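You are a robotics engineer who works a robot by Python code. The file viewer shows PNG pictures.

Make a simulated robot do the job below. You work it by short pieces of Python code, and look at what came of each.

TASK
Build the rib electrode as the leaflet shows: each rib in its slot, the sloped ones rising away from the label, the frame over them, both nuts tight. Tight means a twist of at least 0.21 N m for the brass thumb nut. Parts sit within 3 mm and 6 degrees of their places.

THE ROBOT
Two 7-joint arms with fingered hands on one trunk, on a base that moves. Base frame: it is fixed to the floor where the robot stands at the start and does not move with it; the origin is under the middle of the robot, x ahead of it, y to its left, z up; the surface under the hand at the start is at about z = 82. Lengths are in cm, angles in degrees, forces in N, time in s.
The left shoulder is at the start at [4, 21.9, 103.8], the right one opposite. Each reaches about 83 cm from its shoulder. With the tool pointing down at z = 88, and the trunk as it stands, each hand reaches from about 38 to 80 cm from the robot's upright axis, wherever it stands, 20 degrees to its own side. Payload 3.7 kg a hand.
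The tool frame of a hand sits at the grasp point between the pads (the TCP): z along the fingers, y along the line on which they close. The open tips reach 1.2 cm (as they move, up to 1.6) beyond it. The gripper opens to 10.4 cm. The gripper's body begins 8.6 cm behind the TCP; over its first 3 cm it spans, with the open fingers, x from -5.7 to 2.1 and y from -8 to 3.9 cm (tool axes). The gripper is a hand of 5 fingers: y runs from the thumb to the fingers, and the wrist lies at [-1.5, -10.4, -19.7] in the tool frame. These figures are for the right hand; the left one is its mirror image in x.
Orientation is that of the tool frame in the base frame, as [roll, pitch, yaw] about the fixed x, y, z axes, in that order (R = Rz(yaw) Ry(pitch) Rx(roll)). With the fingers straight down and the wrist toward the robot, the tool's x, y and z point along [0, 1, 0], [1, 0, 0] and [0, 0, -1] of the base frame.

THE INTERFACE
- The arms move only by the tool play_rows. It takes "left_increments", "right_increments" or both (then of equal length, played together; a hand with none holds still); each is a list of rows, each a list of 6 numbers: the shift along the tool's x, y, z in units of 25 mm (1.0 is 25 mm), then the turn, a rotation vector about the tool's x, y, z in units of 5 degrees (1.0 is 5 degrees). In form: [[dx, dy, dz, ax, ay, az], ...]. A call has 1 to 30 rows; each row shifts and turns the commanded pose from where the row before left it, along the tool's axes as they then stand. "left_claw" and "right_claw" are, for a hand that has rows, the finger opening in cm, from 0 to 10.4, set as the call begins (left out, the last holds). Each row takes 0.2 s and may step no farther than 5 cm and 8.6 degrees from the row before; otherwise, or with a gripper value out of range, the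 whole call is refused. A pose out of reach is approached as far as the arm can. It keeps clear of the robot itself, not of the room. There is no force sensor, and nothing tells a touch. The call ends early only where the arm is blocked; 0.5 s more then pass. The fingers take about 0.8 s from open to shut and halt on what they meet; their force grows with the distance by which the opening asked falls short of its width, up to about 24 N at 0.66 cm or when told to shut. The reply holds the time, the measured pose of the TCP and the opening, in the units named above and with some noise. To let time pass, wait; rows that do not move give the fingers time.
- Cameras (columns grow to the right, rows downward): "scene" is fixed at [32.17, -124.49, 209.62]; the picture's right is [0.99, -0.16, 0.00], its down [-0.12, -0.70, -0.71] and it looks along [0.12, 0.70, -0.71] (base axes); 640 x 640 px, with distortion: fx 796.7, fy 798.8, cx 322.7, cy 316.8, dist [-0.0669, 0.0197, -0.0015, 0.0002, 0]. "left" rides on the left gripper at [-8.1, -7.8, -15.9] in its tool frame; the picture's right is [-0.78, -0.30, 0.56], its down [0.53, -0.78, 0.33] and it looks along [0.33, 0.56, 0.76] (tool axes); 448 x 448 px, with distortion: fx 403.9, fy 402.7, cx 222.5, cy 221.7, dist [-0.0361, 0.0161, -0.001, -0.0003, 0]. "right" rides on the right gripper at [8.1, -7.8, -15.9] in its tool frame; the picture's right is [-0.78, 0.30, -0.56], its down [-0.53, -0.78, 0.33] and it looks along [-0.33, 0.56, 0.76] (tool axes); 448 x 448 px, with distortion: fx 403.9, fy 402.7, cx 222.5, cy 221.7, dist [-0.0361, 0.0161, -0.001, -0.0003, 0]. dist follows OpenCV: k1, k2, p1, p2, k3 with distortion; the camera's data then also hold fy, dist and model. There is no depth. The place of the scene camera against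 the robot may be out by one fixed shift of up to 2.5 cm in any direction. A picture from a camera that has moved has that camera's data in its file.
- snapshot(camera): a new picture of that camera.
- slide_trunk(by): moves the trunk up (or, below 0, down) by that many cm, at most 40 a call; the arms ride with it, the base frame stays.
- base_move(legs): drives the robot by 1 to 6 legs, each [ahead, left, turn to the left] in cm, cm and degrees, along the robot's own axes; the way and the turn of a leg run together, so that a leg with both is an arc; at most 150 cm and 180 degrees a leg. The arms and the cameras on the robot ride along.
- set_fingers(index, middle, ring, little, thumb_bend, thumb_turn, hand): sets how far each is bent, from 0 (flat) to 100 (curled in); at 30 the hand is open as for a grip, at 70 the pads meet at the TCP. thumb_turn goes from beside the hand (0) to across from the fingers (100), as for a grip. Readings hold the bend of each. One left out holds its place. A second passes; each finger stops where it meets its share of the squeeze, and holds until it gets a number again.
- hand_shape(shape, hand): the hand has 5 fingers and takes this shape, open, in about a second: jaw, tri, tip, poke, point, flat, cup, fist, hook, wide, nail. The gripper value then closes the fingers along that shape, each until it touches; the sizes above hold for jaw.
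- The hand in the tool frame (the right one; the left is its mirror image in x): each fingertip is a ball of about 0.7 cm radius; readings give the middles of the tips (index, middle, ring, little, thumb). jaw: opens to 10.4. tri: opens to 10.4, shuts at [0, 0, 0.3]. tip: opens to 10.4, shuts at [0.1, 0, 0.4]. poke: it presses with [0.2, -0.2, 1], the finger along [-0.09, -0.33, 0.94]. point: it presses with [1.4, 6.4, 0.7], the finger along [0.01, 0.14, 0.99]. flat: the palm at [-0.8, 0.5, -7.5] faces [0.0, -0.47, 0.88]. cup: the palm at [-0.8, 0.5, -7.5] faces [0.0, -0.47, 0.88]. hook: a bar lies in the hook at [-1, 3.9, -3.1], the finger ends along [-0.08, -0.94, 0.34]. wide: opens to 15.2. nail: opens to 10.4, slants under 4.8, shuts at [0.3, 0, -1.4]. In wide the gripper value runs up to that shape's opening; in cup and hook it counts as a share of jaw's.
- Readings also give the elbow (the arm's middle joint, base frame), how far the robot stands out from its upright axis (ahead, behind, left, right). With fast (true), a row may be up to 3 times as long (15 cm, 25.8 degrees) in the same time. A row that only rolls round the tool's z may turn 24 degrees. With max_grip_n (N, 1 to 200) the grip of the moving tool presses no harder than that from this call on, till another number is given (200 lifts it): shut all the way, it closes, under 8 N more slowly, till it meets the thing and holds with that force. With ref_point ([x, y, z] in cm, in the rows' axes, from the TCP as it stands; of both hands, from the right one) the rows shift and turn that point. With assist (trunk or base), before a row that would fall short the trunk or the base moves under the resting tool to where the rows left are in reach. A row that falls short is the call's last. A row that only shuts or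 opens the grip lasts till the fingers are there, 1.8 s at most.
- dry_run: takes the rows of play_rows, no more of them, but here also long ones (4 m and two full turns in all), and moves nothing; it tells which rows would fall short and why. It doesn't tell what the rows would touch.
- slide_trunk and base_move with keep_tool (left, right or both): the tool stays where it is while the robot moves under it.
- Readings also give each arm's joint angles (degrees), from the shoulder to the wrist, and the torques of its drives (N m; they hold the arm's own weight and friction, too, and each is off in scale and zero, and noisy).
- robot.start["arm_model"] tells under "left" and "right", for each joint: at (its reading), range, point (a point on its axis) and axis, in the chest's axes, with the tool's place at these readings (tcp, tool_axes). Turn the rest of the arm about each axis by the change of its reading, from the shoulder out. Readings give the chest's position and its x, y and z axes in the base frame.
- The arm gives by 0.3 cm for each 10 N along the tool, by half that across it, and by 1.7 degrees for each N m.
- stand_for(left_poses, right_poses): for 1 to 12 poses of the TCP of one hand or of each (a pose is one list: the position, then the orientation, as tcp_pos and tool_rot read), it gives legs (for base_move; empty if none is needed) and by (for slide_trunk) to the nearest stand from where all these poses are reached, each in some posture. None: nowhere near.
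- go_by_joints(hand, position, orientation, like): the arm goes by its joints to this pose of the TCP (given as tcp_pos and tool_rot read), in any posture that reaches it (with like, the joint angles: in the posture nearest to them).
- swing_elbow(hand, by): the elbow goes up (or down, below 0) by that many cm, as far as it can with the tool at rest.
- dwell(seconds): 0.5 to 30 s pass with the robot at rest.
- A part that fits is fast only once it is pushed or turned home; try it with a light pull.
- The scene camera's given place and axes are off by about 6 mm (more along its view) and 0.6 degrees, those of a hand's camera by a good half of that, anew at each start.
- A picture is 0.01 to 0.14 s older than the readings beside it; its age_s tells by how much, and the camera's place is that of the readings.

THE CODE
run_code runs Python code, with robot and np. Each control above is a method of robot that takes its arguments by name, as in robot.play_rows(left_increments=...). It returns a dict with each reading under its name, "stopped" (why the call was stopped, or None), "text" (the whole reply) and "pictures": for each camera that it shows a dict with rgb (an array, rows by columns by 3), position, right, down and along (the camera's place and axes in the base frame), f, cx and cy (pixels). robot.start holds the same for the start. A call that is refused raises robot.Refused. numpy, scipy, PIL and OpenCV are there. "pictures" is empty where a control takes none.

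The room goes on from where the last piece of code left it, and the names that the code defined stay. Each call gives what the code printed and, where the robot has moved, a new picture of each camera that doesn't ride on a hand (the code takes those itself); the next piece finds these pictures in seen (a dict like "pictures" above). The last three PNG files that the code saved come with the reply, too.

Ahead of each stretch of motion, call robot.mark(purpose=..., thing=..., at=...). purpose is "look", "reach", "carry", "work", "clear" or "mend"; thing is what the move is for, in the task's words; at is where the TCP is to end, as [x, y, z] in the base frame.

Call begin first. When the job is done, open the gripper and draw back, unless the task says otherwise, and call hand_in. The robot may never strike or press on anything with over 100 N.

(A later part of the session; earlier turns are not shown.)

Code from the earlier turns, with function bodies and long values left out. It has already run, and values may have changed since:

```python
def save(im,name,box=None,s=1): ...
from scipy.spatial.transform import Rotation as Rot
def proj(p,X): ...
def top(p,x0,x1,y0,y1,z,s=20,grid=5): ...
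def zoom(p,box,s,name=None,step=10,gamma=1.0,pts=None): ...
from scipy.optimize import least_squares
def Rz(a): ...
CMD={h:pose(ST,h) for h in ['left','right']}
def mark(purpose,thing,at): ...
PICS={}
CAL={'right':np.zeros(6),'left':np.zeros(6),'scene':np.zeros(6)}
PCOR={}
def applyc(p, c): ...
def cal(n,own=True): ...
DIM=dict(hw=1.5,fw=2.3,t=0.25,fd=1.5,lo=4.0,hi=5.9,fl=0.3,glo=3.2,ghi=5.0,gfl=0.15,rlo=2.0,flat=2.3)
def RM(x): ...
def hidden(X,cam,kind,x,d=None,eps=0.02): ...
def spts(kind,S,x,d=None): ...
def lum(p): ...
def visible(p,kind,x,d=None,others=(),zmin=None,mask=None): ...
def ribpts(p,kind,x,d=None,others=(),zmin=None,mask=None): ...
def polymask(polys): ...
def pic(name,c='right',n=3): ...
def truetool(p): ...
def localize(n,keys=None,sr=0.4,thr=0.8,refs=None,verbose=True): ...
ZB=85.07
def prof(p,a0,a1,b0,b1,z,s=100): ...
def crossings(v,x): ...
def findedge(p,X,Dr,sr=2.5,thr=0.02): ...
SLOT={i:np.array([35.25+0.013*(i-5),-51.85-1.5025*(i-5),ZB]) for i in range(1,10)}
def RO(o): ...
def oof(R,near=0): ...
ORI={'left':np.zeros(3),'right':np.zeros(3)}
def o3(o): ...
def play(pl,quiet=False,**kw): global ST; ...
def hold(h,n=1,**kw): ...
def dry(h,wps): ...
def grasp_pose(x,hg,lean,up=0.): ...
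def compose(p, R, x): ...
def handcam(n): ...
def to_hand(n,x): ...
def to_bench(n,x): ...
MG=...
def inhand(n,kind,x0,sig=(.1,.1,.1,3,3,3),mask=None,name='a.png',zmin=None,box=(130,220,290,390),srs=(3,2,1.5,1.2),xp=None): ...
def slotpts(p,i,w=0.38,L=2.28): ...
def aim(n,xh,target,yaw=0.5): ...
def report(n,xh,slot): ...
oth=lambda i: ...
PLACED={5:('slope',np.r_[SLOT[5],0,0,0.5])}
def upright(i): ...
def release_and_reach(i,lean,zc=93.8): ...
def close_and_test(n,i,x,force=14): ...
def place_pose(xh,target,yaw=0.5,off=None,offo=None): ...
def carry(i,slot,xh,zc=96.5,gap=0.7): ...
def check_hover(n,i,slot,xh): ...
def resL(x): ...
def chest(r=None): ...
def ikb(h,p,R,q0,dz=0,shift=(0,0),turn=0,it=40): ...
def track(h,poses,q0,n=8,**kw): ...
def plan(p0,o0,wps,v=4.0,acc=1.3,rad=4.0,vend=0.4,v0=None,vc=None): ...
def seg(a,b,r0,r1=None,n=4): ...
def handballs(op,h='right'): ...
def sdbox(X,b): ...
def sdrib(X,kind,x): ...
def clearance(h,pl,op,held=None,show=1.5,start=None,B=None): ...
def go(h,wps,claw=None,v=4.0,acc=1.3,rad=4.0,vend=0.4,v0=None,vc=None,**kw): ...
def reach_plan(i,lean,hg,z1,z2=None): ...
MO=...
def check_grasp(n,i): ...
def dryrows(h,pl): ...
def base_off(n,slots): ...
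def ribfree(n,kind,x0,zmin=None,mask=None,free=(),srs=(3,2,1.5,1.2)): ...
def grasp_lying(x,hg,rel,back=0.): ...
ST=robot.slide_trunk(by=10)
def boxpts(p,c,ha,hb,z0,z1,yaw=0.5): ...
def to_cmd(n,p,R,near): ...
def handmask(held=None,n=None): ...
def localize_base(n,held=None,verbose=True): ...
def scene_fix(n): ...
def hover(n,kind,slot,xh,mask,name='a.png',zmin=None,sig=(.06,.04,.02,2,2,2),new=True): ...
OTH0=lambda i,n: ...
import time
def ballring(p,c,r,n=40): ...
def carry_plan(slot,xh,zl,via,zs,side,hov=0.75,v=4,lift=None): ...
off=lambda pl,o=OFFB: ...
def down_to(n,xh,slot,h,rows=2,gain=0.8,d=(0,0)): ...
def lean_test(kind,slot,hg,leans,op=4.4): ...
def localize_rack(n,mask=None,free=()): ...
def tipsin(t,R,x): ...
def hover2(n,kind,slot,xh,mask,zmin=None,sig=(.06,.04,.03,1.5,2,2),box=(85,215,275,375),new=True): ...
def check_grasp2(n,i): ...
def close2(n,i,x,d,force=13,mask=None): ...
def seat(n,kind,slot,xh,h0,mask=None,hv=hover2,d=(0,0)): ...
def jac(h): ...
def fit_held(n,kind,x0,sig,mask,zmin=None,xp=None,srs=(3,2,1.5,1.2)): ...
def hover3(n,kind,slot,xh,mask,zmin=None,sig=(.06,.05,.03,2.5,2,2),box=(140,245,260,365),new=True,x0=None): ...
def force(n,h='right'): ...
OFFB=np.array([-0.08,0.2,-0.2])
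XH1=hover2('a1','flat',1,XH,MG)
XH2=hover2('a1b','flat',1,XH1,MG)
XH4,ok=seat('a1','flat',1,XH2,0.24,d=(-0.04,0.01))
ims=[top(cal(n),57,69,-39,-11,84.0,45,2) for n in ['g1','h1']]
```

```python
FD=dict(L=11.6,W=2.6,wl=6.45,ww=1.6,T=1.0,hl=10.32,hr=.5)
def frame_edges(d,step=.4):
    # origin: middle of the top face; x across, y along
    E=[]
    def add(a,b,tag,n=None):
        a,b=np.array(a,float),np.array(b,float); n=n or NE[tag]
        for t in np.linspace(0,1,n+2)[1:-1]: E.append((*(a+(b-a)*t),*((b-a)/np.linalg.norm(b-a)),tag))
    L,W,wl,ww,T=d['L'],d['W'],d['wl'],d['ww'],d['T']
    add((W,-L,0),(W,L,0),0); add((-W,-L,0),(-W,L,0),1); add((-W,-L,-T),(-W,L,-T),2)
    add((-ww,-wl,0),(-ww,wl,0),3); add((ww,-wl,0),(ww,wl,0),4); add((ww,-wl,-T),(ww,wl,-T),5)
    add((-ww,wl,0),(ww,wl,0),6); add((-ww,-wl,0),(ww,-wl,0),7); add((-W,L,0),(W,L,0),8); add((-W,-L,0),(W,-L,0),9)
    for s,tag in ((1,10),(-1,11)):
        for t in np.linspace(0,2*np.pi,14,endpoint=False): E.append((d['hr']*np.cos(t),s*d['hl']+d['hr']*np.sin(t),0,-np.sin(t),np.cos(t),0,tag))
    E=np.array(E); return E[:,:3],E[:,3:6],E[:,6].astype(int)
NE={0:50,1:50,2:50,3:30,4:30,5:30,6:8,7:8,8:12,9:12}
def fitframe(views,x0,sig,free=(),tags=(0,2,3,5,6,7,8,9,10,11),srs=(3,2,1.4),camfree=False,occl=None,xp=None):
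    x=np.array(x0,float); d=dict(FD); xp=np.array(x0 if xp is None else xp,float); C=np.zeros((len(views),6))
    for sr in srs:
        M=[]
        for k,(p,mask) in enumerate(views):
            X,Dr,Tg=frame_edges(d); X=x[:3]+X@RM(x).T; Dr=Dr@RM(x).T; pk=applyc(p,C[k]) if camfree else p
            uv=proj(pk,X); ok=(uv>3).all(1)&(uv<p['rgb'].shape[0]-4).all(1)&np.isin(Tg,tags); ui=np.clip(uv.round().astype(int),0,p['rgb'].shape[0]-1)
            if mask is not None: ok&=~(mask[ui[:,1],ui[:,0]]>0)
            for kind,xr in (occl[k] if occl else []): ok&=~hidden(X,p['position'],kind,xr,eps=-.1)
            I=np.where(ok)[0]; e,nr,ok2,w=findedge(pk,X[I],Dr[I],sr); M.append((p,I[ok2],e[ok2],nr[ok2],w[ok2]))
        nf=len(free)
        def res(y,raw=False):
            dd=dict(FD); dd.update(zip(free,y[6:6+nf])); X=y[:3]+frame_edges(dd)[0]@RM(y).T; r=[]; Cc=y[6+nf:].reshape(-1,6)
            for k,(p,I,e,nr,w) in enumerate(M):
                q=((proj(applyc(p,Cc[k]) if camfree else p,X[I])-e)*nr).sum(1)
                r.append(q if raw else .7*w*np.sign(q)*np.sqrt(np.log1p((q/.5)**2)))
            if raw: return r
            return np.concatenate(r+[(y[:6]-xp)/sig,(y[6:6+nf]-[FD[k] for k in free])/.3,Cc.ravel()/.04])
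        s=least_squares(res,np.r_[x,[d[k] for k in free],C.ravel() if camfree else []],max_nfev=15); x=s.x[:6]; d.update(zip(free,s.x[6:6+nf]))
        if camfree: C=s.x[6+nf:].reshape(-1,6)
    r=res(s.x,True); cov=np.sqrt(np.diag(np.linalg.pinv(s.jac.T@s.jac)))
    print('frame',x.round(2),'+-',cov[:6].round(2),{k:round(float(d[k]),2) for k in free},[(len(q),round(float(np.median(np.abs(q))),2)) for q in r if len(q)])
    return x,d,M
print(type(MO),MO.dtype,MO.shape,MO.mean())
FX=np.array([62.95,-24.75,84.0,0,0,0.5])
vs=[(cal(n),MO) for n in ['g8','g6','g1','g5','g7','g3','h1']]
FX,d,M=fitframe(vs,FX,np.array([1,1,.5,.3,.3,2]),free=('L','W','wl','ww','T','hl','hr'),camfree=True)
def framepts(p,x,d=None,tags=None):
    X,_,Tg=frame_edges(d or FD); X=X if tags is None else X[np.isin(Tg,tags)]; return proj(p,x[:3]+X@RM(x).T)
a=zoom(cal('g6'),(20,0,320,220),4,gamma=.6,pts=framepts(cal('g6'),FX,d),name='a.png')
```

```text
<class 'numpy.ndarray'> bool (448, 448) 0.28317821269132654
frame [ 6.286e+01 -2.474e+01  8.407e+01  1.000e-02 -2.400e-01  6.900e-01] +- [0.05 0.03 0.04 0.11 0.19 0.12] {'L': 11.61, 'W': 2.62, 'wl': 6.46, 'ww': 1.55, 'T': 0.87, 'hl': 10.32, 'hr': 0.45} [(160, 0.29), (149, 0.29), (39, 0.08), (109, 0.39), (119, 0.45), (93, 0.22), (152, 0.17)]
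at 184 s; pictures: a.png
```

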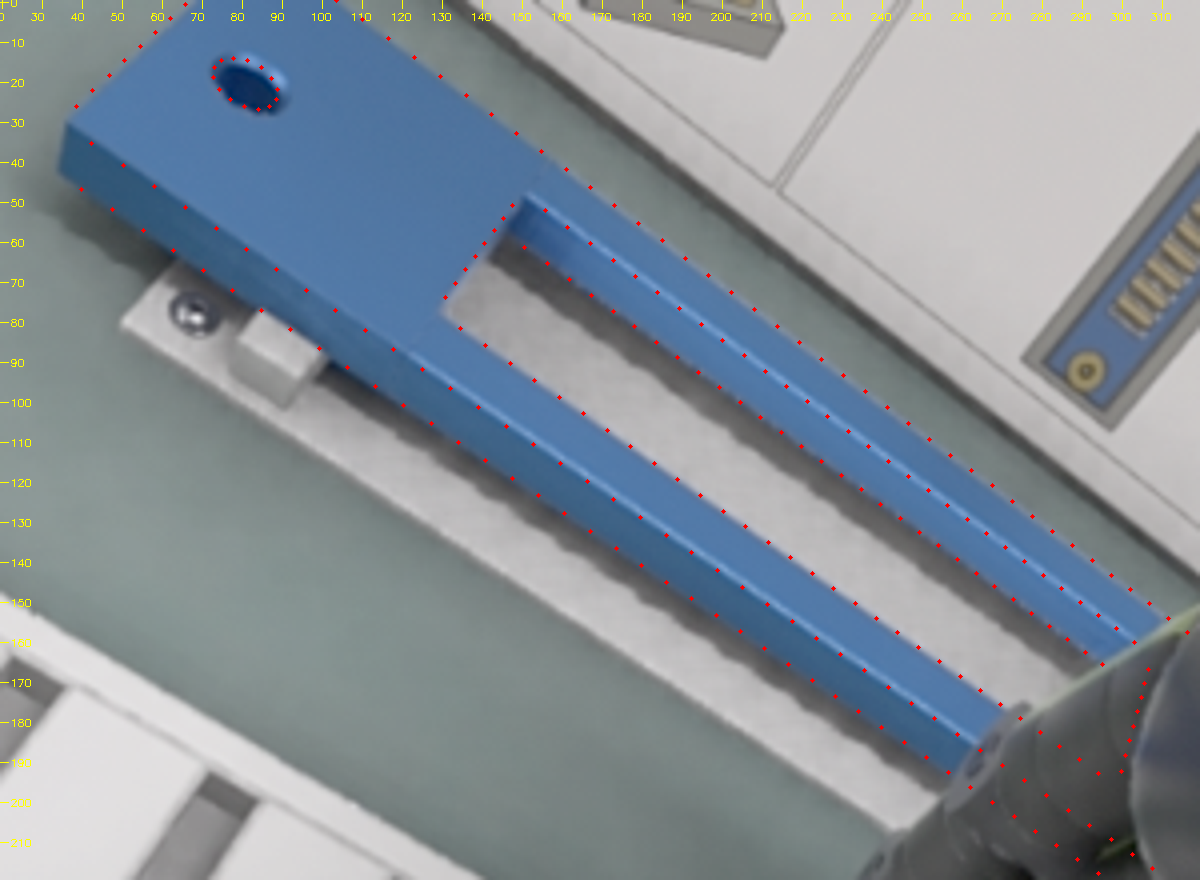

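```python
FD.update(d); FD['T']=0.9
def jawballs(op,h='right'):
    w=op/2+0.75; B=[]
    for x,dz,dy in [(.6,0,0),(-1.1,0,0),(-2.8,-.4,.1),(-4.25,-1.9,.1)]:
        B+=seg((x,w+dy,.4+dz),(x,w+.8,-1.2+dz),.7)+seg((x,w+.8,-1.2+dz),(x,w+1.6,-3.8+dz*.7),.78,.85)+seg((x,w+1.6,-3.8+dz*.7),(x*1.1+.5,2.6,-7.6+dz*.3),.85,1.1)
    B+=seg((0,-w,.3),(0,-w-.75,-1.55),.72,.8)+seg((0,-w-.75,-1.55),(0,-w-1.2,-4.2),.8,.95)+seg((0,-w-1.2,-5),(0,-3.9,-8),1.3,1.7)
    for x in(-4.2,-1.8,.6): B+=seg((x,1.8,-8.6),(x*.6-.7,-4,-12),1.7,2.1)
    B+=seg((-1.5,-5.8,-13.4),(-1.5,-10.4,-19.7),3.7,4.6)+[(8.5,-8.4,-16.8,2.2)]+seg((2,-9.5,-18.5),(8,-8.6,-17),.8)
    B=np.array(B)
    if h=='left': B[:,0]*=-1
    return B
OFF=np.array([0.02,0.33,-0.3])
p0,o0=CMD['right'][0].copy(),ORI['right'].copy()
pg=FX[:3]+Rz(.7)@[0.05,0.3,0]+[0,0,-0.4+0.4]-OFF; og=np.array([0.7,0,0.])
p1=np.array([39.0,-42.5,96.0]); o1=np.array([.6,19,-1.])
pl1=plan(p0,o0,[(p0+[0,.4,6.5],o0),(p1,o1)],v=3,acc=1.0,rad=3,vend=.6)
clearance('right',off(pl1,OFFB),4.4,show=2.2,start=(p0+OFFB,o0))
pl2=plan(p1,o1,[([pg[0],pg[1],91],og),(pg,og)],v=4,acc=1.0,rad=3,vend=.3,vc=2.2)
clearance('right',off(pl2,OFF),7.2,show=2.5,start=(p1,o1),B=jawballs(7.2))
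clearance('right',[(p1+[0,0,.01],o1)],10.4,show=2.5,start=(p1,o1),B=jawballs(10.4))
pp=SLOT[5]+[0,0.3,.9]
clearance('right',[(pp,(.5,0,0))],5,show=2.5,start=(pp+[0,0,.01],(.5,0,0)),B=jawballs(4.6))
w=[(p1,o1),(pg+[0,0,7],og),(pg,og),(pg+[0,0,10],og),(pp+[0,0,9],og),(pp,og)]
for t in track('right',[(p,RO(o)) for p,o in w],ST['right_joint angles']): print(t)
r=dry('right',w); print(pg)
```

```text
7 rows; hand/brass 0.73 (row -1.2, part [0.0, -3.0, 0.3]); hand/slot4 1.70 (row -1.2, part [-4.1, 1.3, -4.5]); hand/slot3 1.36 (row -1.2, part [-2.6, 0.3, -3.6]); hand/slot2 1.12 (row -1.2, part [0.0, -3.0, 0.3]); hand/slot1 0.71 (row 1.1, part [0.0, -3.0, 0.3])
14 rows; hand/table 1.04 (row 14.8, part [0.6, 4.4, 0.4]); hand/frame 0.72 (row 13.6, part [0.0, -4.4, 0.3])
1 rows; 
1 rows; hand/plate 1.52 (row 1.8, part [0.6, 3.0, 0.4]); hand/brass -0.16 (row 1.8, part [0.6, 3.0, 0.4]); hand/slot5 0.25 (row 1.8, part [0.0, -3.0, 0.3]); hand/slot6 0.33 (row 1.8, part [-1.1, 3.0, 0.4]); hand/slot4 0.29 (row 1.8, part [0.6, 3.0, 0.4]); hand/slot7 0.56 (row 1.8, part [-2.8, 3.2, 0.0]); hand/slot3 1.39 (row 1.8, part [0.6, 3.0, 0.4]); hand/slot8 1.03 (row -1.2, part [-4.2, 3.2, -1.5]); hand/slot9 1.79 (row -1.2, part [-4.2, 3.2, -1.5])
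([103, 51, -104, 132, -127, 92, -105], 0.0)
([89, 12, -96, 60, -118, 61, -123], 0.0)
([83, 10, -99, 56, -123, 55, -121], 0.0)
([92, 12, -95, 61, -116, 63, -124], 0.0)
([98, 87, -99, 135, -119, 66, -126], 0.0)
([87, 84, -108, 132, -139, 54, -115], 0.0)
every row is in reach
[ 62.89106326 -24.76988945  84.36794298]
at 184 s; pictures: scene
```

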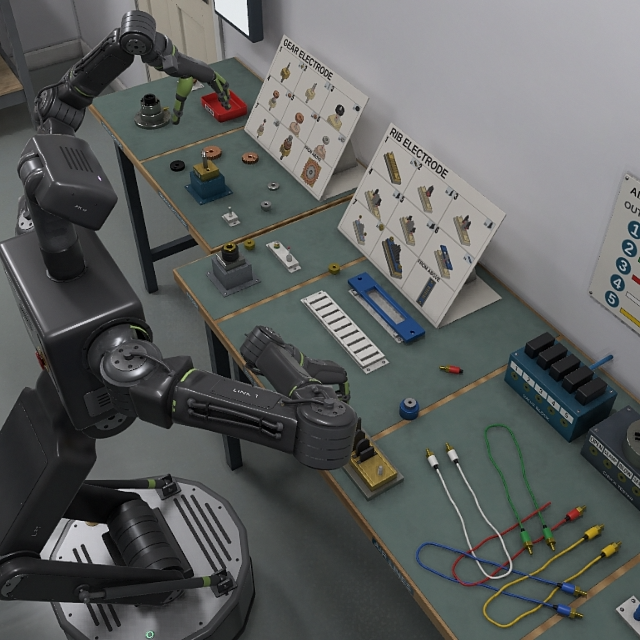

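```python
mark('clear','flat rib',p1)
play({'right':pl1})
pic('r9'); save(PICS['r9']['rgb'],'c.png',s=2)
mark('reach','frame',pg)
ST=robot.hand_shape(shape='jaw',hand='right')
play({'right':pl2},right_claw=7.2,max_grip_n=200)
p=pic('gf'); localize('gf'); print(ST['right_fingertips'])
save(PICS['gf']['rgb'],'b.png',s=2.2)
zoom(cal('gf'),(0,100,448,448),2.8,gamma=.6,pts=framepts(cal('gf'),FX),name='a.png');
```

```text
right t 185.6 cmd [ 39.  -42.5  96. ] yaw 0.6 err [ 0.11  0.37 -0.14] [-0.  -0.1 -0. ] grip 4.35 q [103, 51, -103, 132, -127, 92, -104]
r9 tool by camera [ 39.06 -42.21  95.81] -cmd [ 0.06  0.29 -0.19] [ 0.09  0.   -0.04]
right t 190.7 cmd [ 62.89 -24.77  84.37] yaw 0.7 err [-0.02  0.14 -0.33] [-0.1 -0.2 -0.3] grip 7.31 q [83, 10, -99, 57, -123, 55, -119]
gf tool by camera [ 62.78 -24.5   84.  ] -cmd [-0.11  0.27 -0.37] [ 0.03 -0.11  0.04]
gf n 10 med 0.40 tool [ 62.97 -24.51  83.98] -cmd [ 0.08  0.26 -0.39] [ 0.02 -0.17  0.11]
[[0.54, 4.15, 0.36], [-1.19, 4.29, 0.39], [-2.78, 4.39, -0.02], [-4.14, 4.42, -1.34], [-0.03, -4.43, 0.24]]
at 191 s; pictures: scene, c.png, b.png, a.png
```

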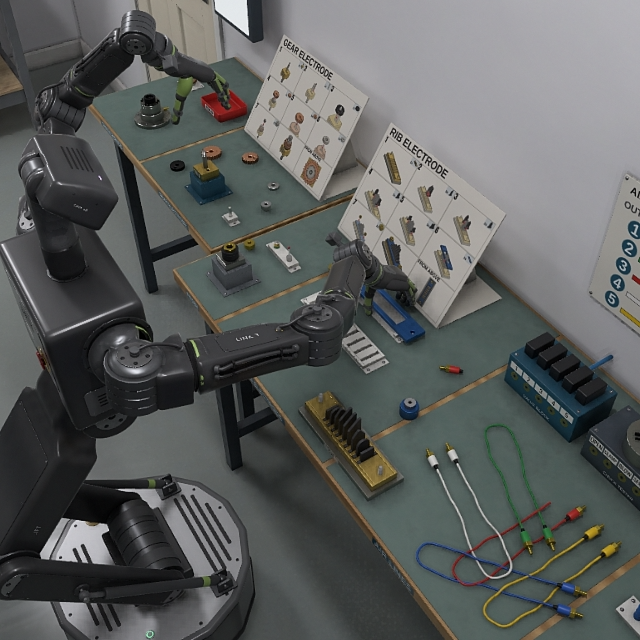

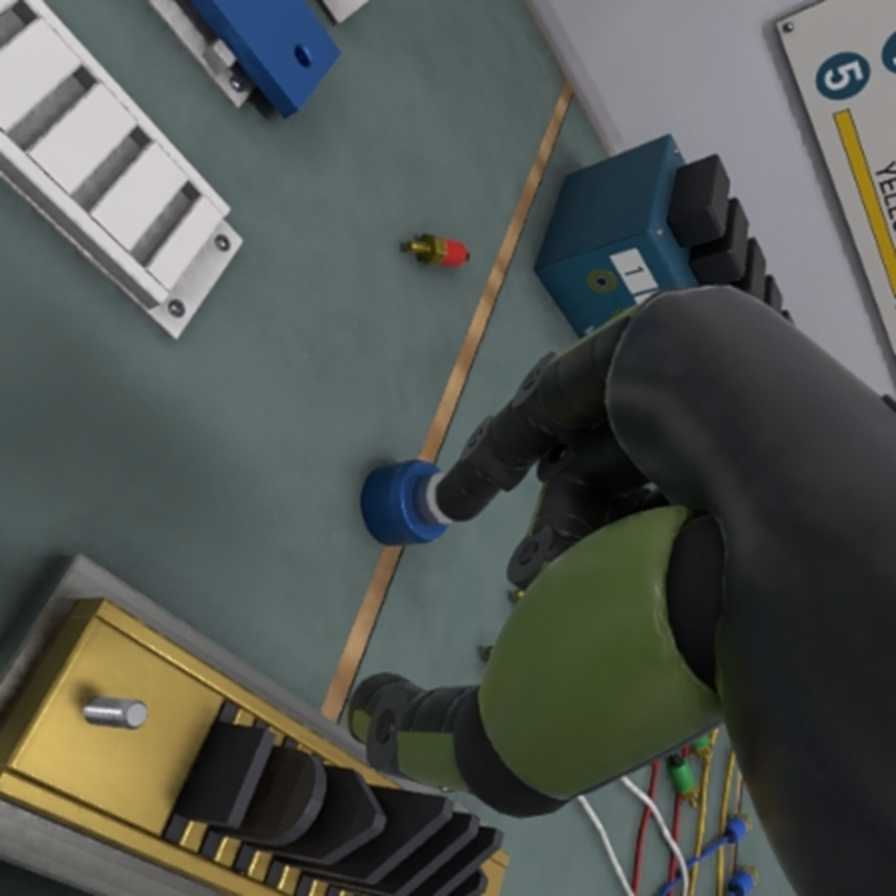

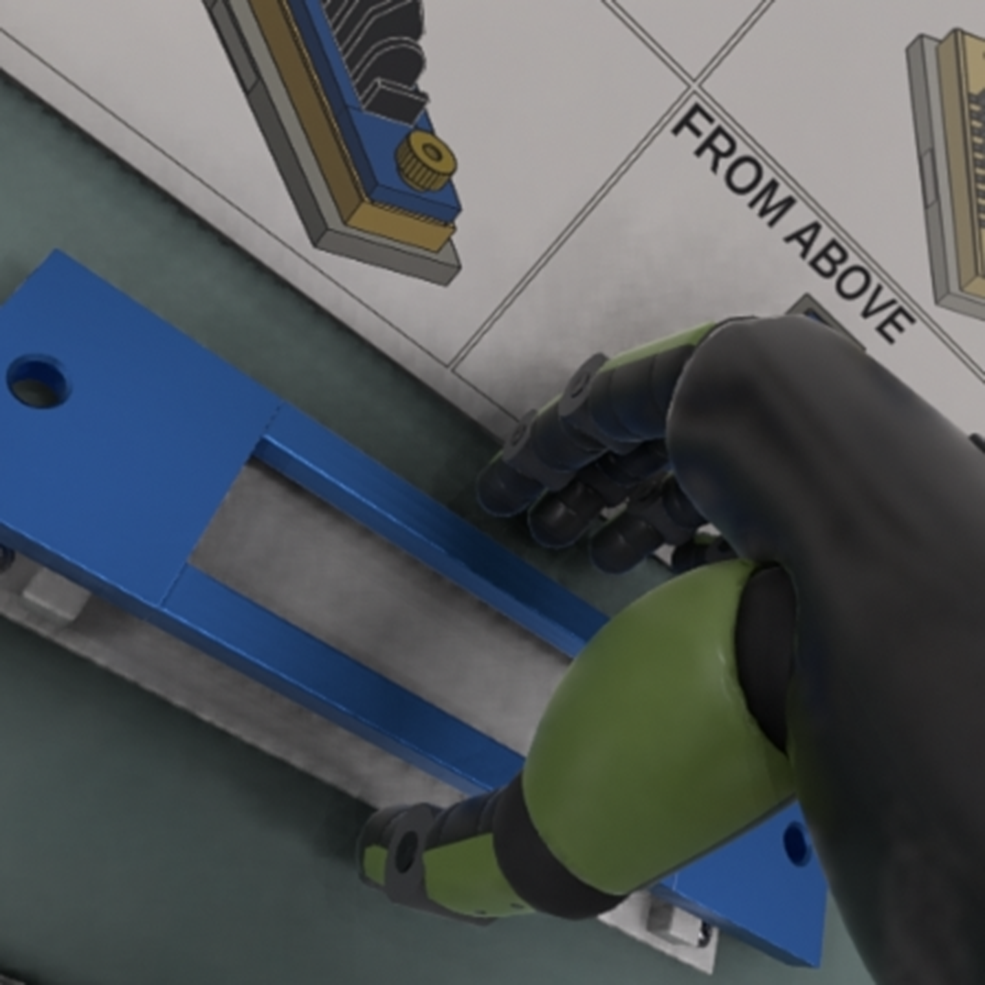

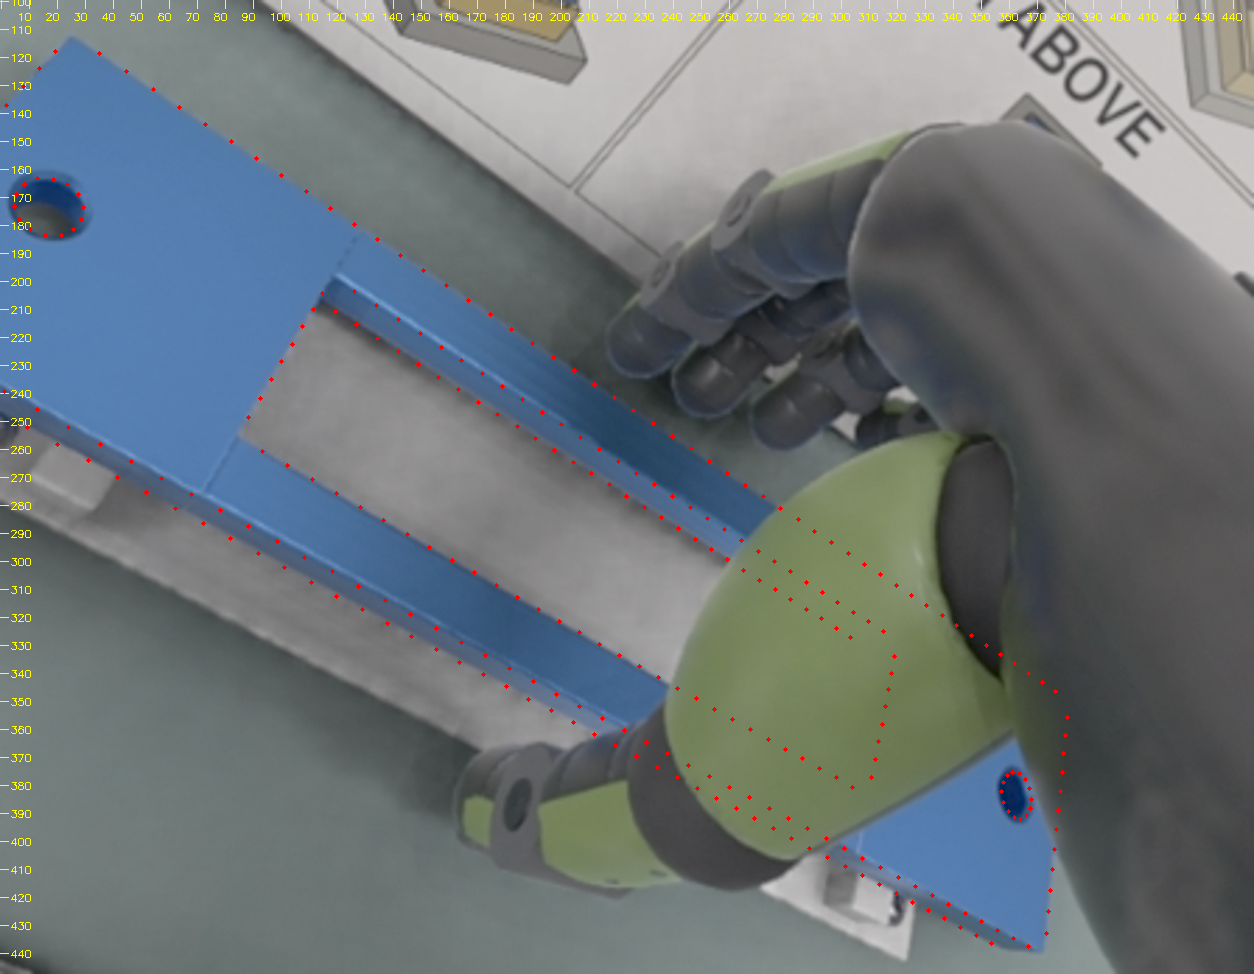

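```python
hold('right',right_claw=4.15)
p=pic('gfa'); localize('gfa'); print(ST['right_fingertips'],ST['right_bend'])
zoom(cal('gfa'),(0,100,448,448),2.8,gamma=.6,pts=framepts(cal('gfa'),FX),name='a.png');
```

```text
right t 192.0 cmd [ 62.89 -24.77  84.37] yaw 0.7 err [ 0.03  0.28 -0.22] [-0.1 -0.2 -0.2] grip 4.35 q [83, 10, -99, 57, -123, 55, -119]
gfa tool by camera [ 62.74 -24.54  83.96] -cmd [-0.15  0.23 -0.41] [ 0.01 -0.09  0.07]
gfa n 12 med 0.63 tool [ 62.87 -24.53  83.96] -cmd [-0.02  0.24 -0.41] [ 0.01 -0.13  0.17]
[[0.6, 2.95, 0.45], [-1.18, 2.99, 0.43], [-2.75, 2.96, -0.01], [-4.25, 2.68, -1.14], [0.09, -3.1, 0.23]] [52.0, 52.0, 52.0, 57.0, 55.0, 100.0]
at 192 s; pictures: scene, a.png
```

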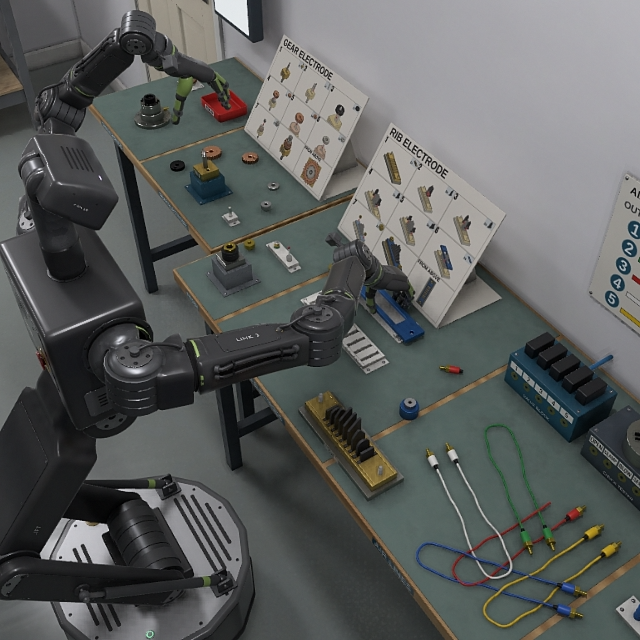

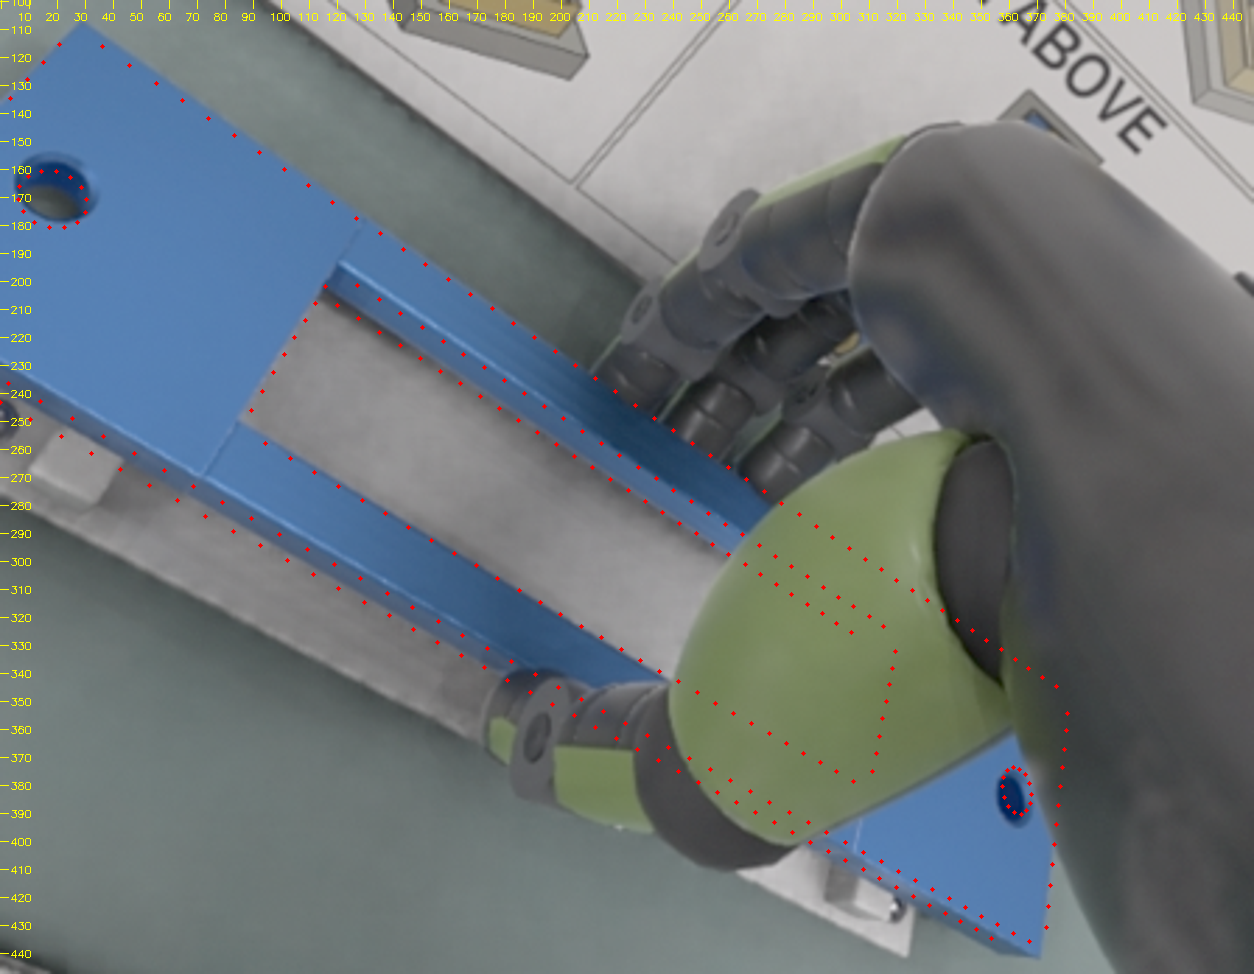

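```python
MJ=polymask([[(448,185),(365,138),(320,142),(262,164),(228,198),(208,230),(235,250),(262,268),(276,279),(255,300),(238,335),(200,335),(178,337),(168,360),(180,388),(225,402),(262,415),(292,402),(362,362),(372,380),(380,410),(392,448),(448,448)]])
x0=to_hand('gfa',FX); x0[5]-=.9
FH,_,_=fitframe([(handcam('gfa'),MJ)],x0,np.array([.1,.1,.05,1,1.5,1.5]),srs=(4,3,2,1.3),tags=(0,2,3,5,6,8,9,10,11))
print(x0.round(2))
zoom(handcam('gfa'),(0,100,448,448),2.8,gamma=.6,pts=framepts(handcam('gfa'),FH),name='a.png');
CEN=np.array([35.235,-51.87,ZB]); BY=0.42
OFFB=np.array([-0.05,0.22,-0.22])
ph,oh=place_pose(FH,CEN+[0.1,0,FD['T']+6.39+0.8],yaw=BY); print(ph,oh)
p0,o0=CMD['right'][0].copy(),ORI['right'].copy()
pl=plan(p0,o0,[([p0[0]-.3,p0[1],94],o0),([ph[0],ph[1],96.3],oh),(ph,oh)],v=3.5,acc=.8,rad=[4,2.2],vend=.3,v0=(1.0,.4),vc=[2.5,1.5])
for p,o in pl: print(p.round(1),end=' ')
r=dryrows('right',pl)
```

```text
frame [ 0.01 -0.14  0.07 -0.38 -1.03 -1.39] +- [0.01 0.01 0.02 0.15 0.33 0.08] {} [(126, 0.25)]
[-0.01 -0.21  0.11  0.01 -0.11 -1.08]
[ 35.37258717 -51.95171593  93.30627506] [ 1.81411011 -0.4912098   0.92413034]
[ 62.9 -24.8  84.8] [ 62.9 -24.8  85.1] [ 62.9 -24.8  85.6] [ 62.8 -24.8  86.6] [ 62.8 -24.8  88.4] [ 62.6 -24.8  90.9] [ 61.9 -25.5  93.1] [ 60.3 -27.1  94.2] [ 58.1 -29.3  94.4] [ 55.7 -31.6  94.6] [ 53.3 -34.   94.8] [ 51.  -36.4  95. ] [ 48.6 -38.8  95.2] [ 46.2 -41.1  95.4] [ 43.8 -43.5  95.6] [ 41.4 -45.9  95.8] [ 39.2 -48.1  96. ] [ 37.4 -49.9  96.1] [ 36.2 -51.1  96.1] [ 35.5 -51.9  95.1] [ 35.4 -52.   93.8] [ 35.4 -52.   93.3] every row is in reach
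at 192 s; pictures: scene, a.png
```

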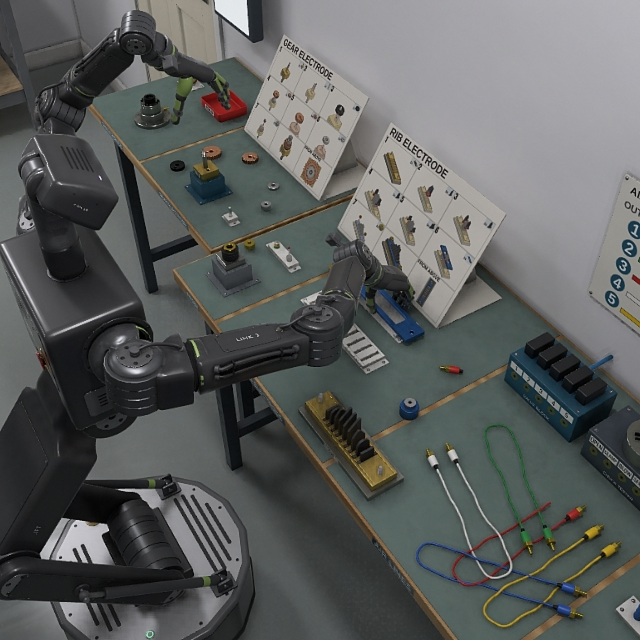

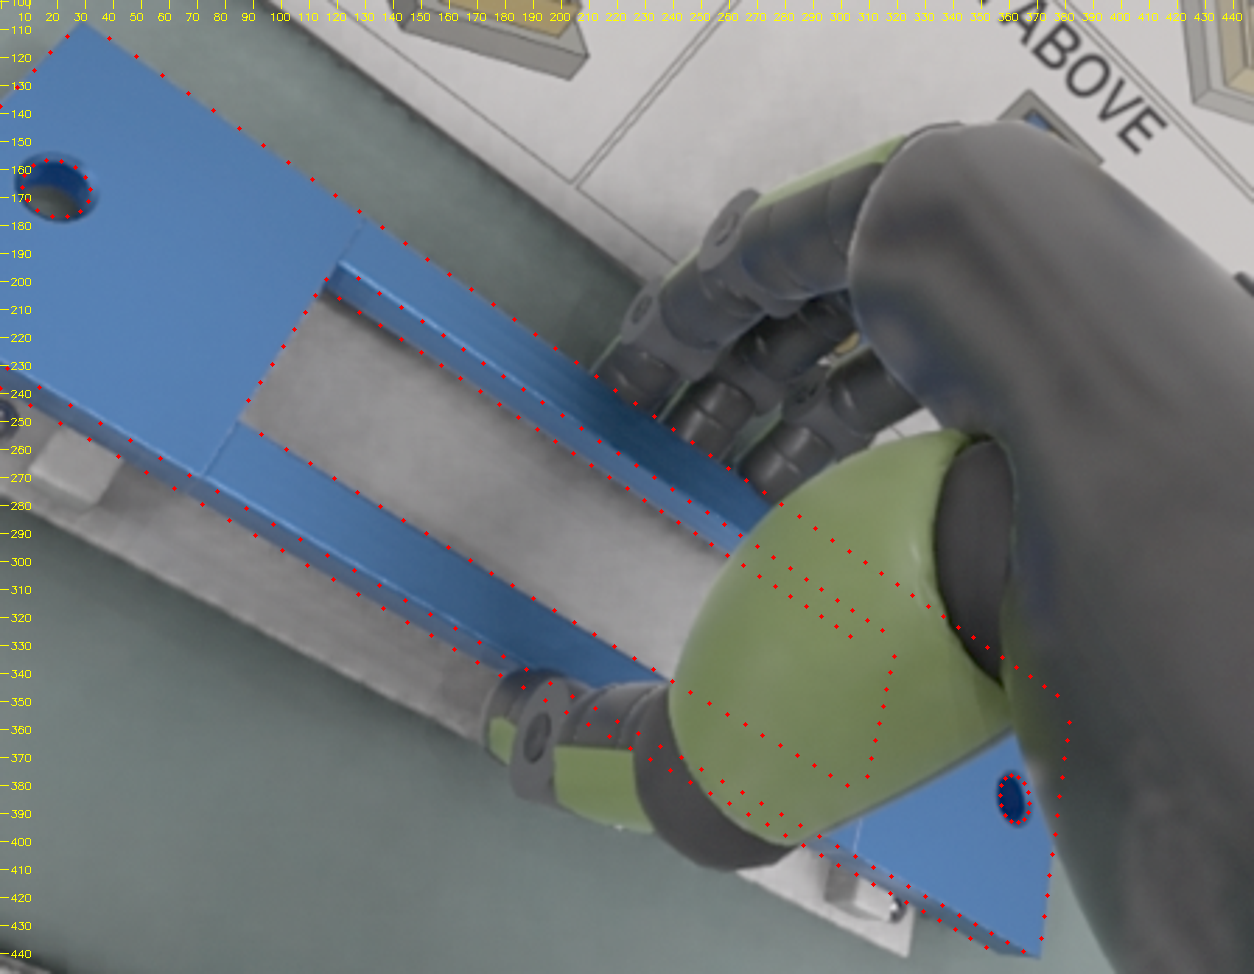

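```python
mark('carry','frame',ph-[0,0,7.2])
play({'right':pl})
p=pic('F1'); print(ST['right_fingertips'])
FH1,_,_=fitframe([(handcam('F1'),MJ)],FH,np.array([.1,.1,.05,1,1.5,1.5]),srs=(4,3,2,1.3),tags=(0,2,3,5,6,8,9,10,11))
zoom(handcam('F1'),(0,100,448,448),2.8,gamma=.6,pts=framepts(handcam('F1'),FH1),name='a.png');
save(PICS['F1']['rgb'],'b.png',s=2.2)
```

```text
right t 197.4 cmd [ 35.37 -51.95  93.31] yaw 1.8 err [ 0.12  0.34 -0.32] [0.2 0.1 0.2] grip 4.44 q [94, 87, -97, 134, -120, 63, -127]
F1 tool by camera [ 35.39 -51.74  93.04] -cmd [ 0.02  0.21 -0.27] [0.18 0.19 0.17]
[[0.6, 2.95, 0.45], [-0.94, 3.12, 0.32], [-2.82, 3.09, 0.0], [-4.23, 2.6, -1.27], [0.04, -3.26, 0.29]]
frame [-0.04 -0.18 -0.02 -0.1  -0.89 -0.93] +- [0.01 0.01 0.02 0.14 0.41 0.07] {} [(139, 0.3)]
at 197 s; pictures: scene, a.png, b.png
```

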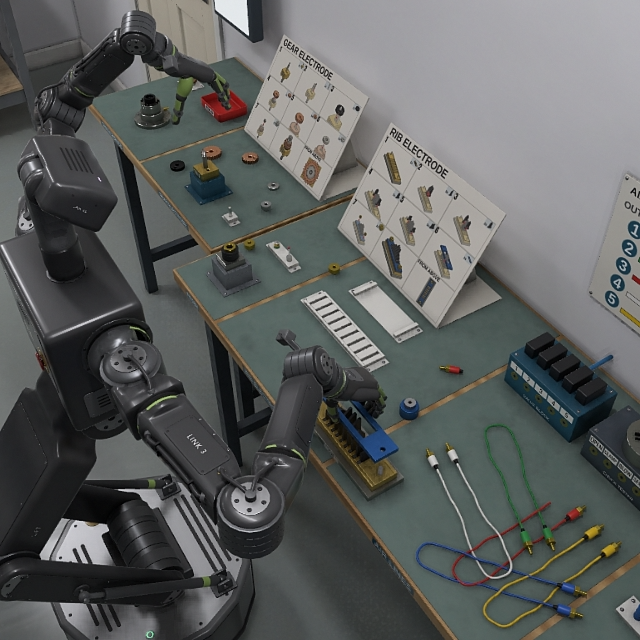

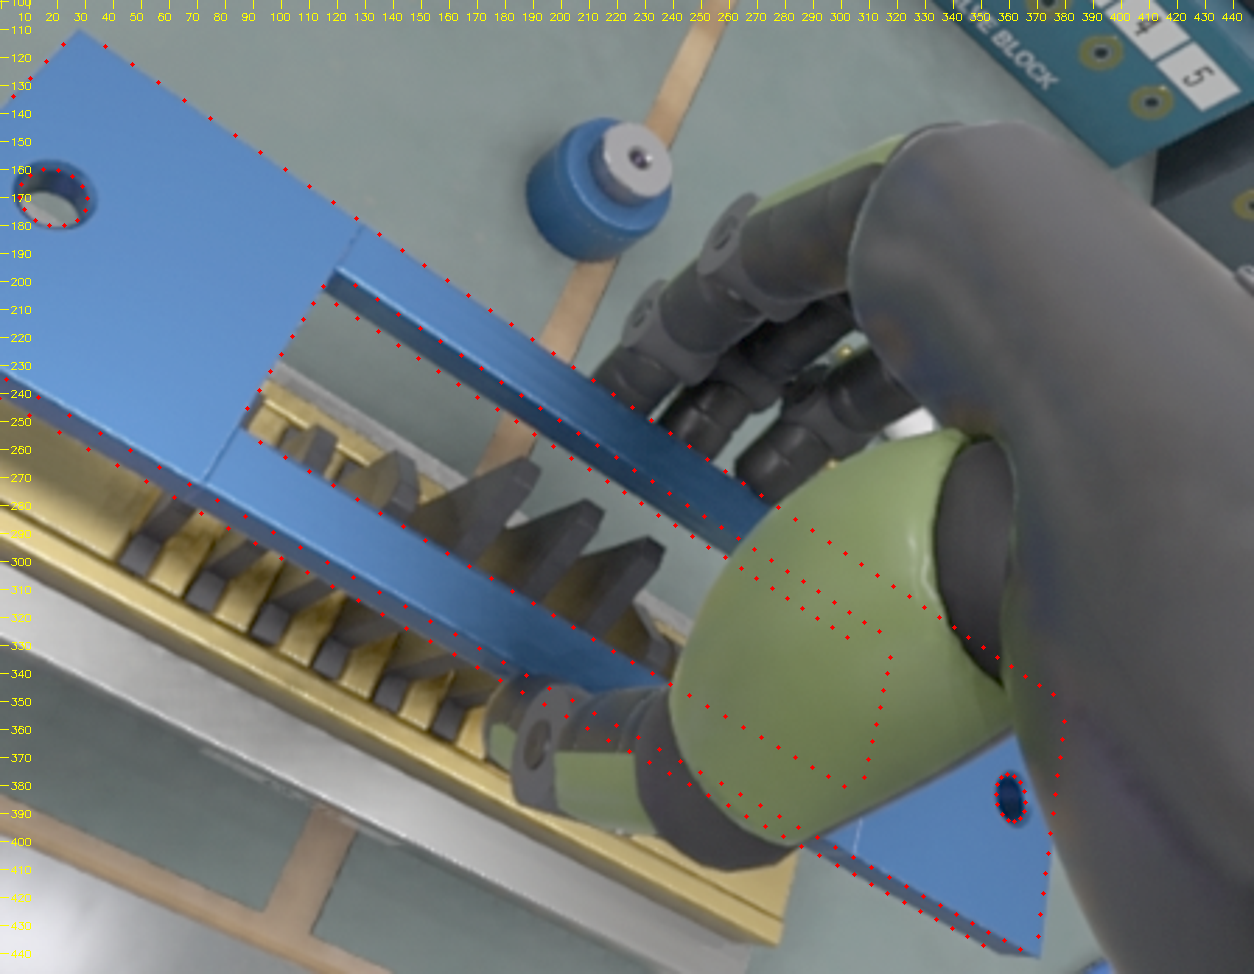

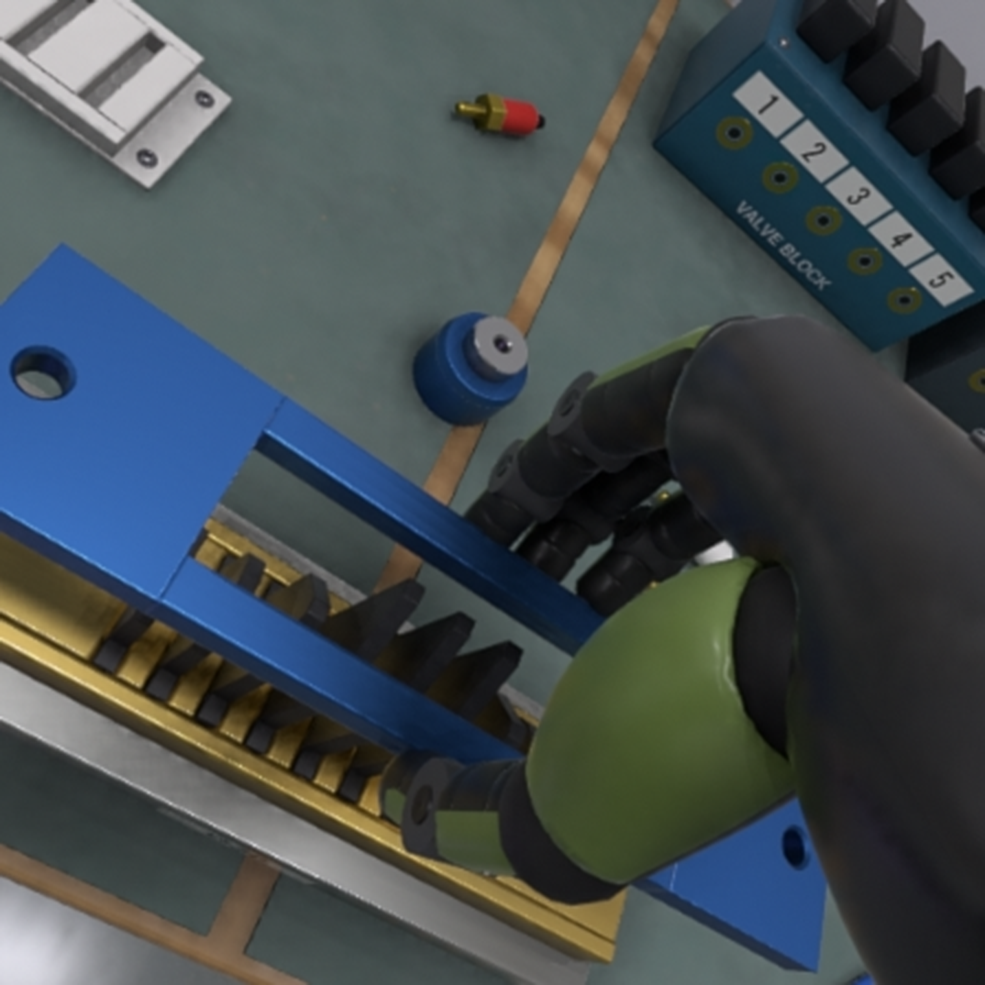

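```python
def frame_hides(X,C,xf,pad=.12):
    # does the frame at xf (bench) hide points X from C ?
    R=RM(xf); Xl=(X-xf[:3])@R; Cl=(C-xf[:3])@R; out=np.zeros(len(X),bool)
    for z in np.linspace(0,-FD['T'],5):
        t=(z-Cl[2])/(Xl[:,2]-Cl[2]); P=Cl+(Xl-Cl)*t[:,None]
        ins=(np.abs(P[:,0])<FD['W']+pad)&(np.abs(P[:,1])<FD['L']+pad)&~((np.abs(P[:,0])<FD['ww']-pad)&(np.abs(P[:,1])<FD['wl']-pad))
        out|=ins&(t<1)&(t>0)
    return out
def base_pts():
    Rb=Rz(0.5); X=[];Dr=[];Nn=[];T=[]
    for s in (-1,1):
        for v in np.linspace(-11.3,11.3,50): X.append(SLOT[5]+Rb@[s*2.79,v,0]);Dr.append(Rb[:,1]);Nn.append(s*Rb[:,0]);T.append(0)
        for u in np.linspace(-2,2,12): X.append(SLOT[5]+Rb@[u,s*11.85,0]);Dr.append(Rb[:,0]);Nn.append(s*Rb[:,1]);T.append(1)
    return [np.array(v) for v in (X,Dr,Nn,T)]
def fit_asm(items,freeribs=True,ribsig=(.04,.04,.04,1.5,1,.8),srs=(2.5,1.8,1.3),free=()):
    # items: (pic name, hand mask, frame in hand or None)
    S0=sorted(PLACED); DX=np.zeros((len(S0),6)); C=np.array([PCOR.get(n,np.zeros(6)) for n,_,_ in items]); BX,BD,BN,BT=base_pts(); d=dict(DIM); nf=len(free)
    for sr in srs:
        M=[];MB=[]
        for k,(n,mask,fh) in enumerate(items):
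            PCOR[n]=C[k]; p=cal(n); xf=None if fh is None else to_bench(n,fh)
            for j,s in enumerate(S0):
                kind,x=PLACED[s]; x=x+DX[j]; S=visible(p,kind,x,d,[PLACED[t] for t in S0 if t!=s],-.05,mask)
                if len(S)==0: continue
                X,Dr,_=spts(kind,S,x,d)
                if xf is not None: ok=~frame_hides(X,p['position'],xf); S,X,Dr=S[ok],X[ok],Dr[ok]
                if len(S)==0: continue
                e,nr,ok,w=findedge(p,X,Dr,sr)
                if ok.any(): M.append((k,j,S[ok],e[ok],nr[ok],w[ok]))
            uv=proj(p,BX); ui=np.clip(uv.round().astype(int),0,447); ok=(uv>3).all(1)&(uv<444).all(1)&~mask[ui[:,1],ui[:,0]]
            for kind,x in PLACED.values(): ok&=~hidden(BX,p['position'],kind,x,eps=-.2)
            if xf is not None: ok&=~frame_hides(BX,p['position'],xf,.2)
            I=np.where(ok)[0]
            if len(I): e,nr,ok,w=findedge(p,BX[I],BD[I],sr); MB.append((k,I[ok],e[ok],nr[ok],w[ok]))
        def res(y,raw=False):
            c=y[:C.size].reshape(-1,6); dd=dict(DIM); dd.update(zip(free,y[C.size:C.size+nf])); dx=y[C.size+nf:].reshape(-1,6) if freeribs else DX
            ps=[applyc(PICS[n],CAL[PICS[n]['cam']]+c[k]) for k,(n,_,_) in enumerate(items)]; r=[]
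            for k,j,S,e,nr,w in M:
                kind,x=PLACED[S0[j]]; q=((proj(ps[k],spts(kind,S,x+dx[j],dd)[0])-e)*nr).sum(1); r.append(q if raw else .6*w*np.sign(q)*np.sqrt(np.log1p((q/.5)**2)))
            for k,I,e,nr,w in MB:
                q=((proj(ps[k],BX[I])-e)*nr).sum(1); r.append(q if raw else .5*w*np.sign(q)*np.sqrt(np.log1p((q/.6)**2)))
            if raw: return np.concatenate(r)
            return np.concatenate(r+[(c/[.09,.09,.09,.07,.07,.07]).ravel(),(y[C.size:C.size+nf]-[DIM[k] for k in free])/.1]+([(dx/ribsig).ravel()] if freeribs else []))
        s=least_squares(res,np.r_[C.ravel(),[d[k] for k in free],DX.ravel() if freeribs else []],max_nfev=8); C=s.x[:C.size].reshape(-1,6); d.update(zip(free,s.x[C.size:C.size+nf]))
        if freeribs: DX=s.x[C.size+nf:].reshape(-1,6)
    q=res(s.x,True); print('n',len(q),'med %.2f'%np.median(np.abs(q)),{k:round(d[k],2) for k in free})
    for k,(n,_,_) in enumerate(items):
        PCOR[n]=C[k]; t,R=truetool(cal(n)); print(n,'-cmd',(t-PICS[n]['cmd'][0]).round(2),np.degrees(Rot.from_matrix(R@PICS[n]['cmd'][1].T).as_rotvec()).round(2))
    return {s:(PLACED[s][0],PLACED[s][1]+DX[j]) for j,s in enumerate(S0)},d
for s in PLACED: PLACED[s]=(PLACED[s][0],np.r_[SLOT[s][:2],85.11,0,0,.5])
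for n in ['a9e','r9','F1']: localize(n)
t0=time.time()
PN,dn=fit_asm([('a9e',MO,None),('r9',MO,None),('a1e',MO,None),('F1',MJ,FH1)],free=('lo','hi','fl'))
for s in PN: print(s,PN[s][0],(PN[s][1]-np.r_[SLOT[s],0,0,0]).round(2))
print(time.time()-t0)
```

```text
a9e n 9 med 0.18 tool [ 35.38 -57.99  86.89] -cmd [-0.03  0.17 -0.34] [-0.33 -0.09  0.  ]
r9 n 15 med 0.28 tool [ 39.12 -42.17  95.84] -cmd [ 0.12  0.33 -0.16] [ 0.06 -0.02 -0.01]
F1 n 16 med 0.12 tool [ 35.39 -51.72  93.04] -cmd [ 0.02  0.23 -0.27] [0.15 0.18 0.24]
n 1991 med 0.24 {'lo': np.float64(4.09), 'hi': np.float64(6.35), 'fl': np.float64(0.51)}
a9e -cmd [-0.07  0.18 -0.38] [-0.32 -0.1  -0.11]
r9 -cmd [ 0.13  0.33 -0.22] [ 0.1  -0.02 -0.02]
a1e -cmd [-0.1   0.3  -0.26] [-0.29  0.09 -0.15]
F1 -cmd [ 0.02  0.24 -0.36] [0.17 0.21 0.2 ]
1 flat [-0.02 -0.02  0.05 -0.04  0.23  0.65]
2 round [-0.03 -0.02  0.03 -0.05  0.27  0.2 ]
3 gable [ 0.02 -0.03  0.06 -0.11  0.67  0.52]
4 slope [-0.01 -0.02  0.05 -0.04 -0.01  0.16]
5 slope [-0.02 -0.    0.04  0.13 -0.21  0.64]
6 slope [-0.01  0.04  0.04  0.37  0.21  0.37]
7 gable [-0.    0.01  0.05  0.19  0.38  0.09]
8 round [ 0.03 -0.    0.03  0.01  0.87 -0.11]
9 flat [-0.02  0.    0.03  0.15  0.38  0.33]
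27.76935863494873
at 197 s; pictures: none, as the robot has not moved
```

```python
PLACED.update(PN)
STUD={'L':np.array([35.15,-41.55,87.37]),'R':np.array([35.28,-62.23,87.37])}
CEN=np.array([35.235,-51.87,ZB]); BY=0.45
def frame_report(n,fh):
    xf=to_bench(n,fh); R=RM(xf); e=Rot.from_matrix(R).as_euler('ZYX',degrees=True)
    f=lambda y:(xf[:3]+R@[0,y,-FD['T']]-(CEN+Rz(BY)@[0,y,0])).round(2)
    print('bottom-base: left',f(10.32),'mid',f(0),'right',f(-10.32),'yaw,pitch,roll',e.round(2)); return xf
frame_report('F1',FH1)
def frame_look(n,fh,new=True,name='a.png',sig=(.1,.1,.04,1,.7,1.5),occ=True):
    if new: pic(n)
    localize(n,verbose=False)
    oc=[[(k,to_hand(n,x)) for k,x in PLACED.values()]] if occ else None
    f,_,_=fitframe([(handcam(n),MJ)],fh,np.array(sig),srs=(3,2,1.3),tags=(0,2,3,5,6,8,9,10,11),occl=oc)
    fit_asm([(n,MJ,f)],freeribs=False,srs=(2.2,1.4)); xf=frame_report(n,f); p=cal(n); pts=[framepts(handcam(n),f)]
    for s,(k,x) in PLACED.items():
        S=visible(p,k,x,DIM,[PLACED[t] for t in PLACED if t!=s],-.05,MJ)
        if len(S): X=spts(k,S,x,DIM)[0]; pts.append(proj(p,X[~frame_hides(X,p['position'],xf)])[::2])
    zoom(p,(0,140,290,380),4.4,name,gamma=.55,pts=np.vstack(pts)); return f
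# studs from several views
for n in ['a1e','a1','r9','a2']:
    p=cal(n); t=np.linspace(0,2*np.pi,24); ring=lambda c,r,z:np.c_[c[0]+r*np.cos(t),c[1]+r*np.sin(t),z+0*t]
    uv=proj(p,STUD['L']); box=(int(uv[0])-50,int(uv[1])-25,int(uv[0])+20,int(uv[1])+25)
    globals()['im_'+n]=zoom(p,box,9,gamma=.7,pts=np.vstack([proj(p,ring(STUD['L'],.27,87.37)),proj(p,ring(STUD['L'],.33,ZB))]))
save(np.vstack([np.hstack([im_a1e,im_a1]),np.hstack([im_r9,im_a2])]),'a.png')
```

```text
bottom-base: left [ 0.01 -0.02  7.06] mid [ 0.12 -0.02  6.96] right [ 0.24 -0.02  6.86] yaw,pitch,roll [1.08 0.25 0.55]
at 197 s; pictures: a.png
```

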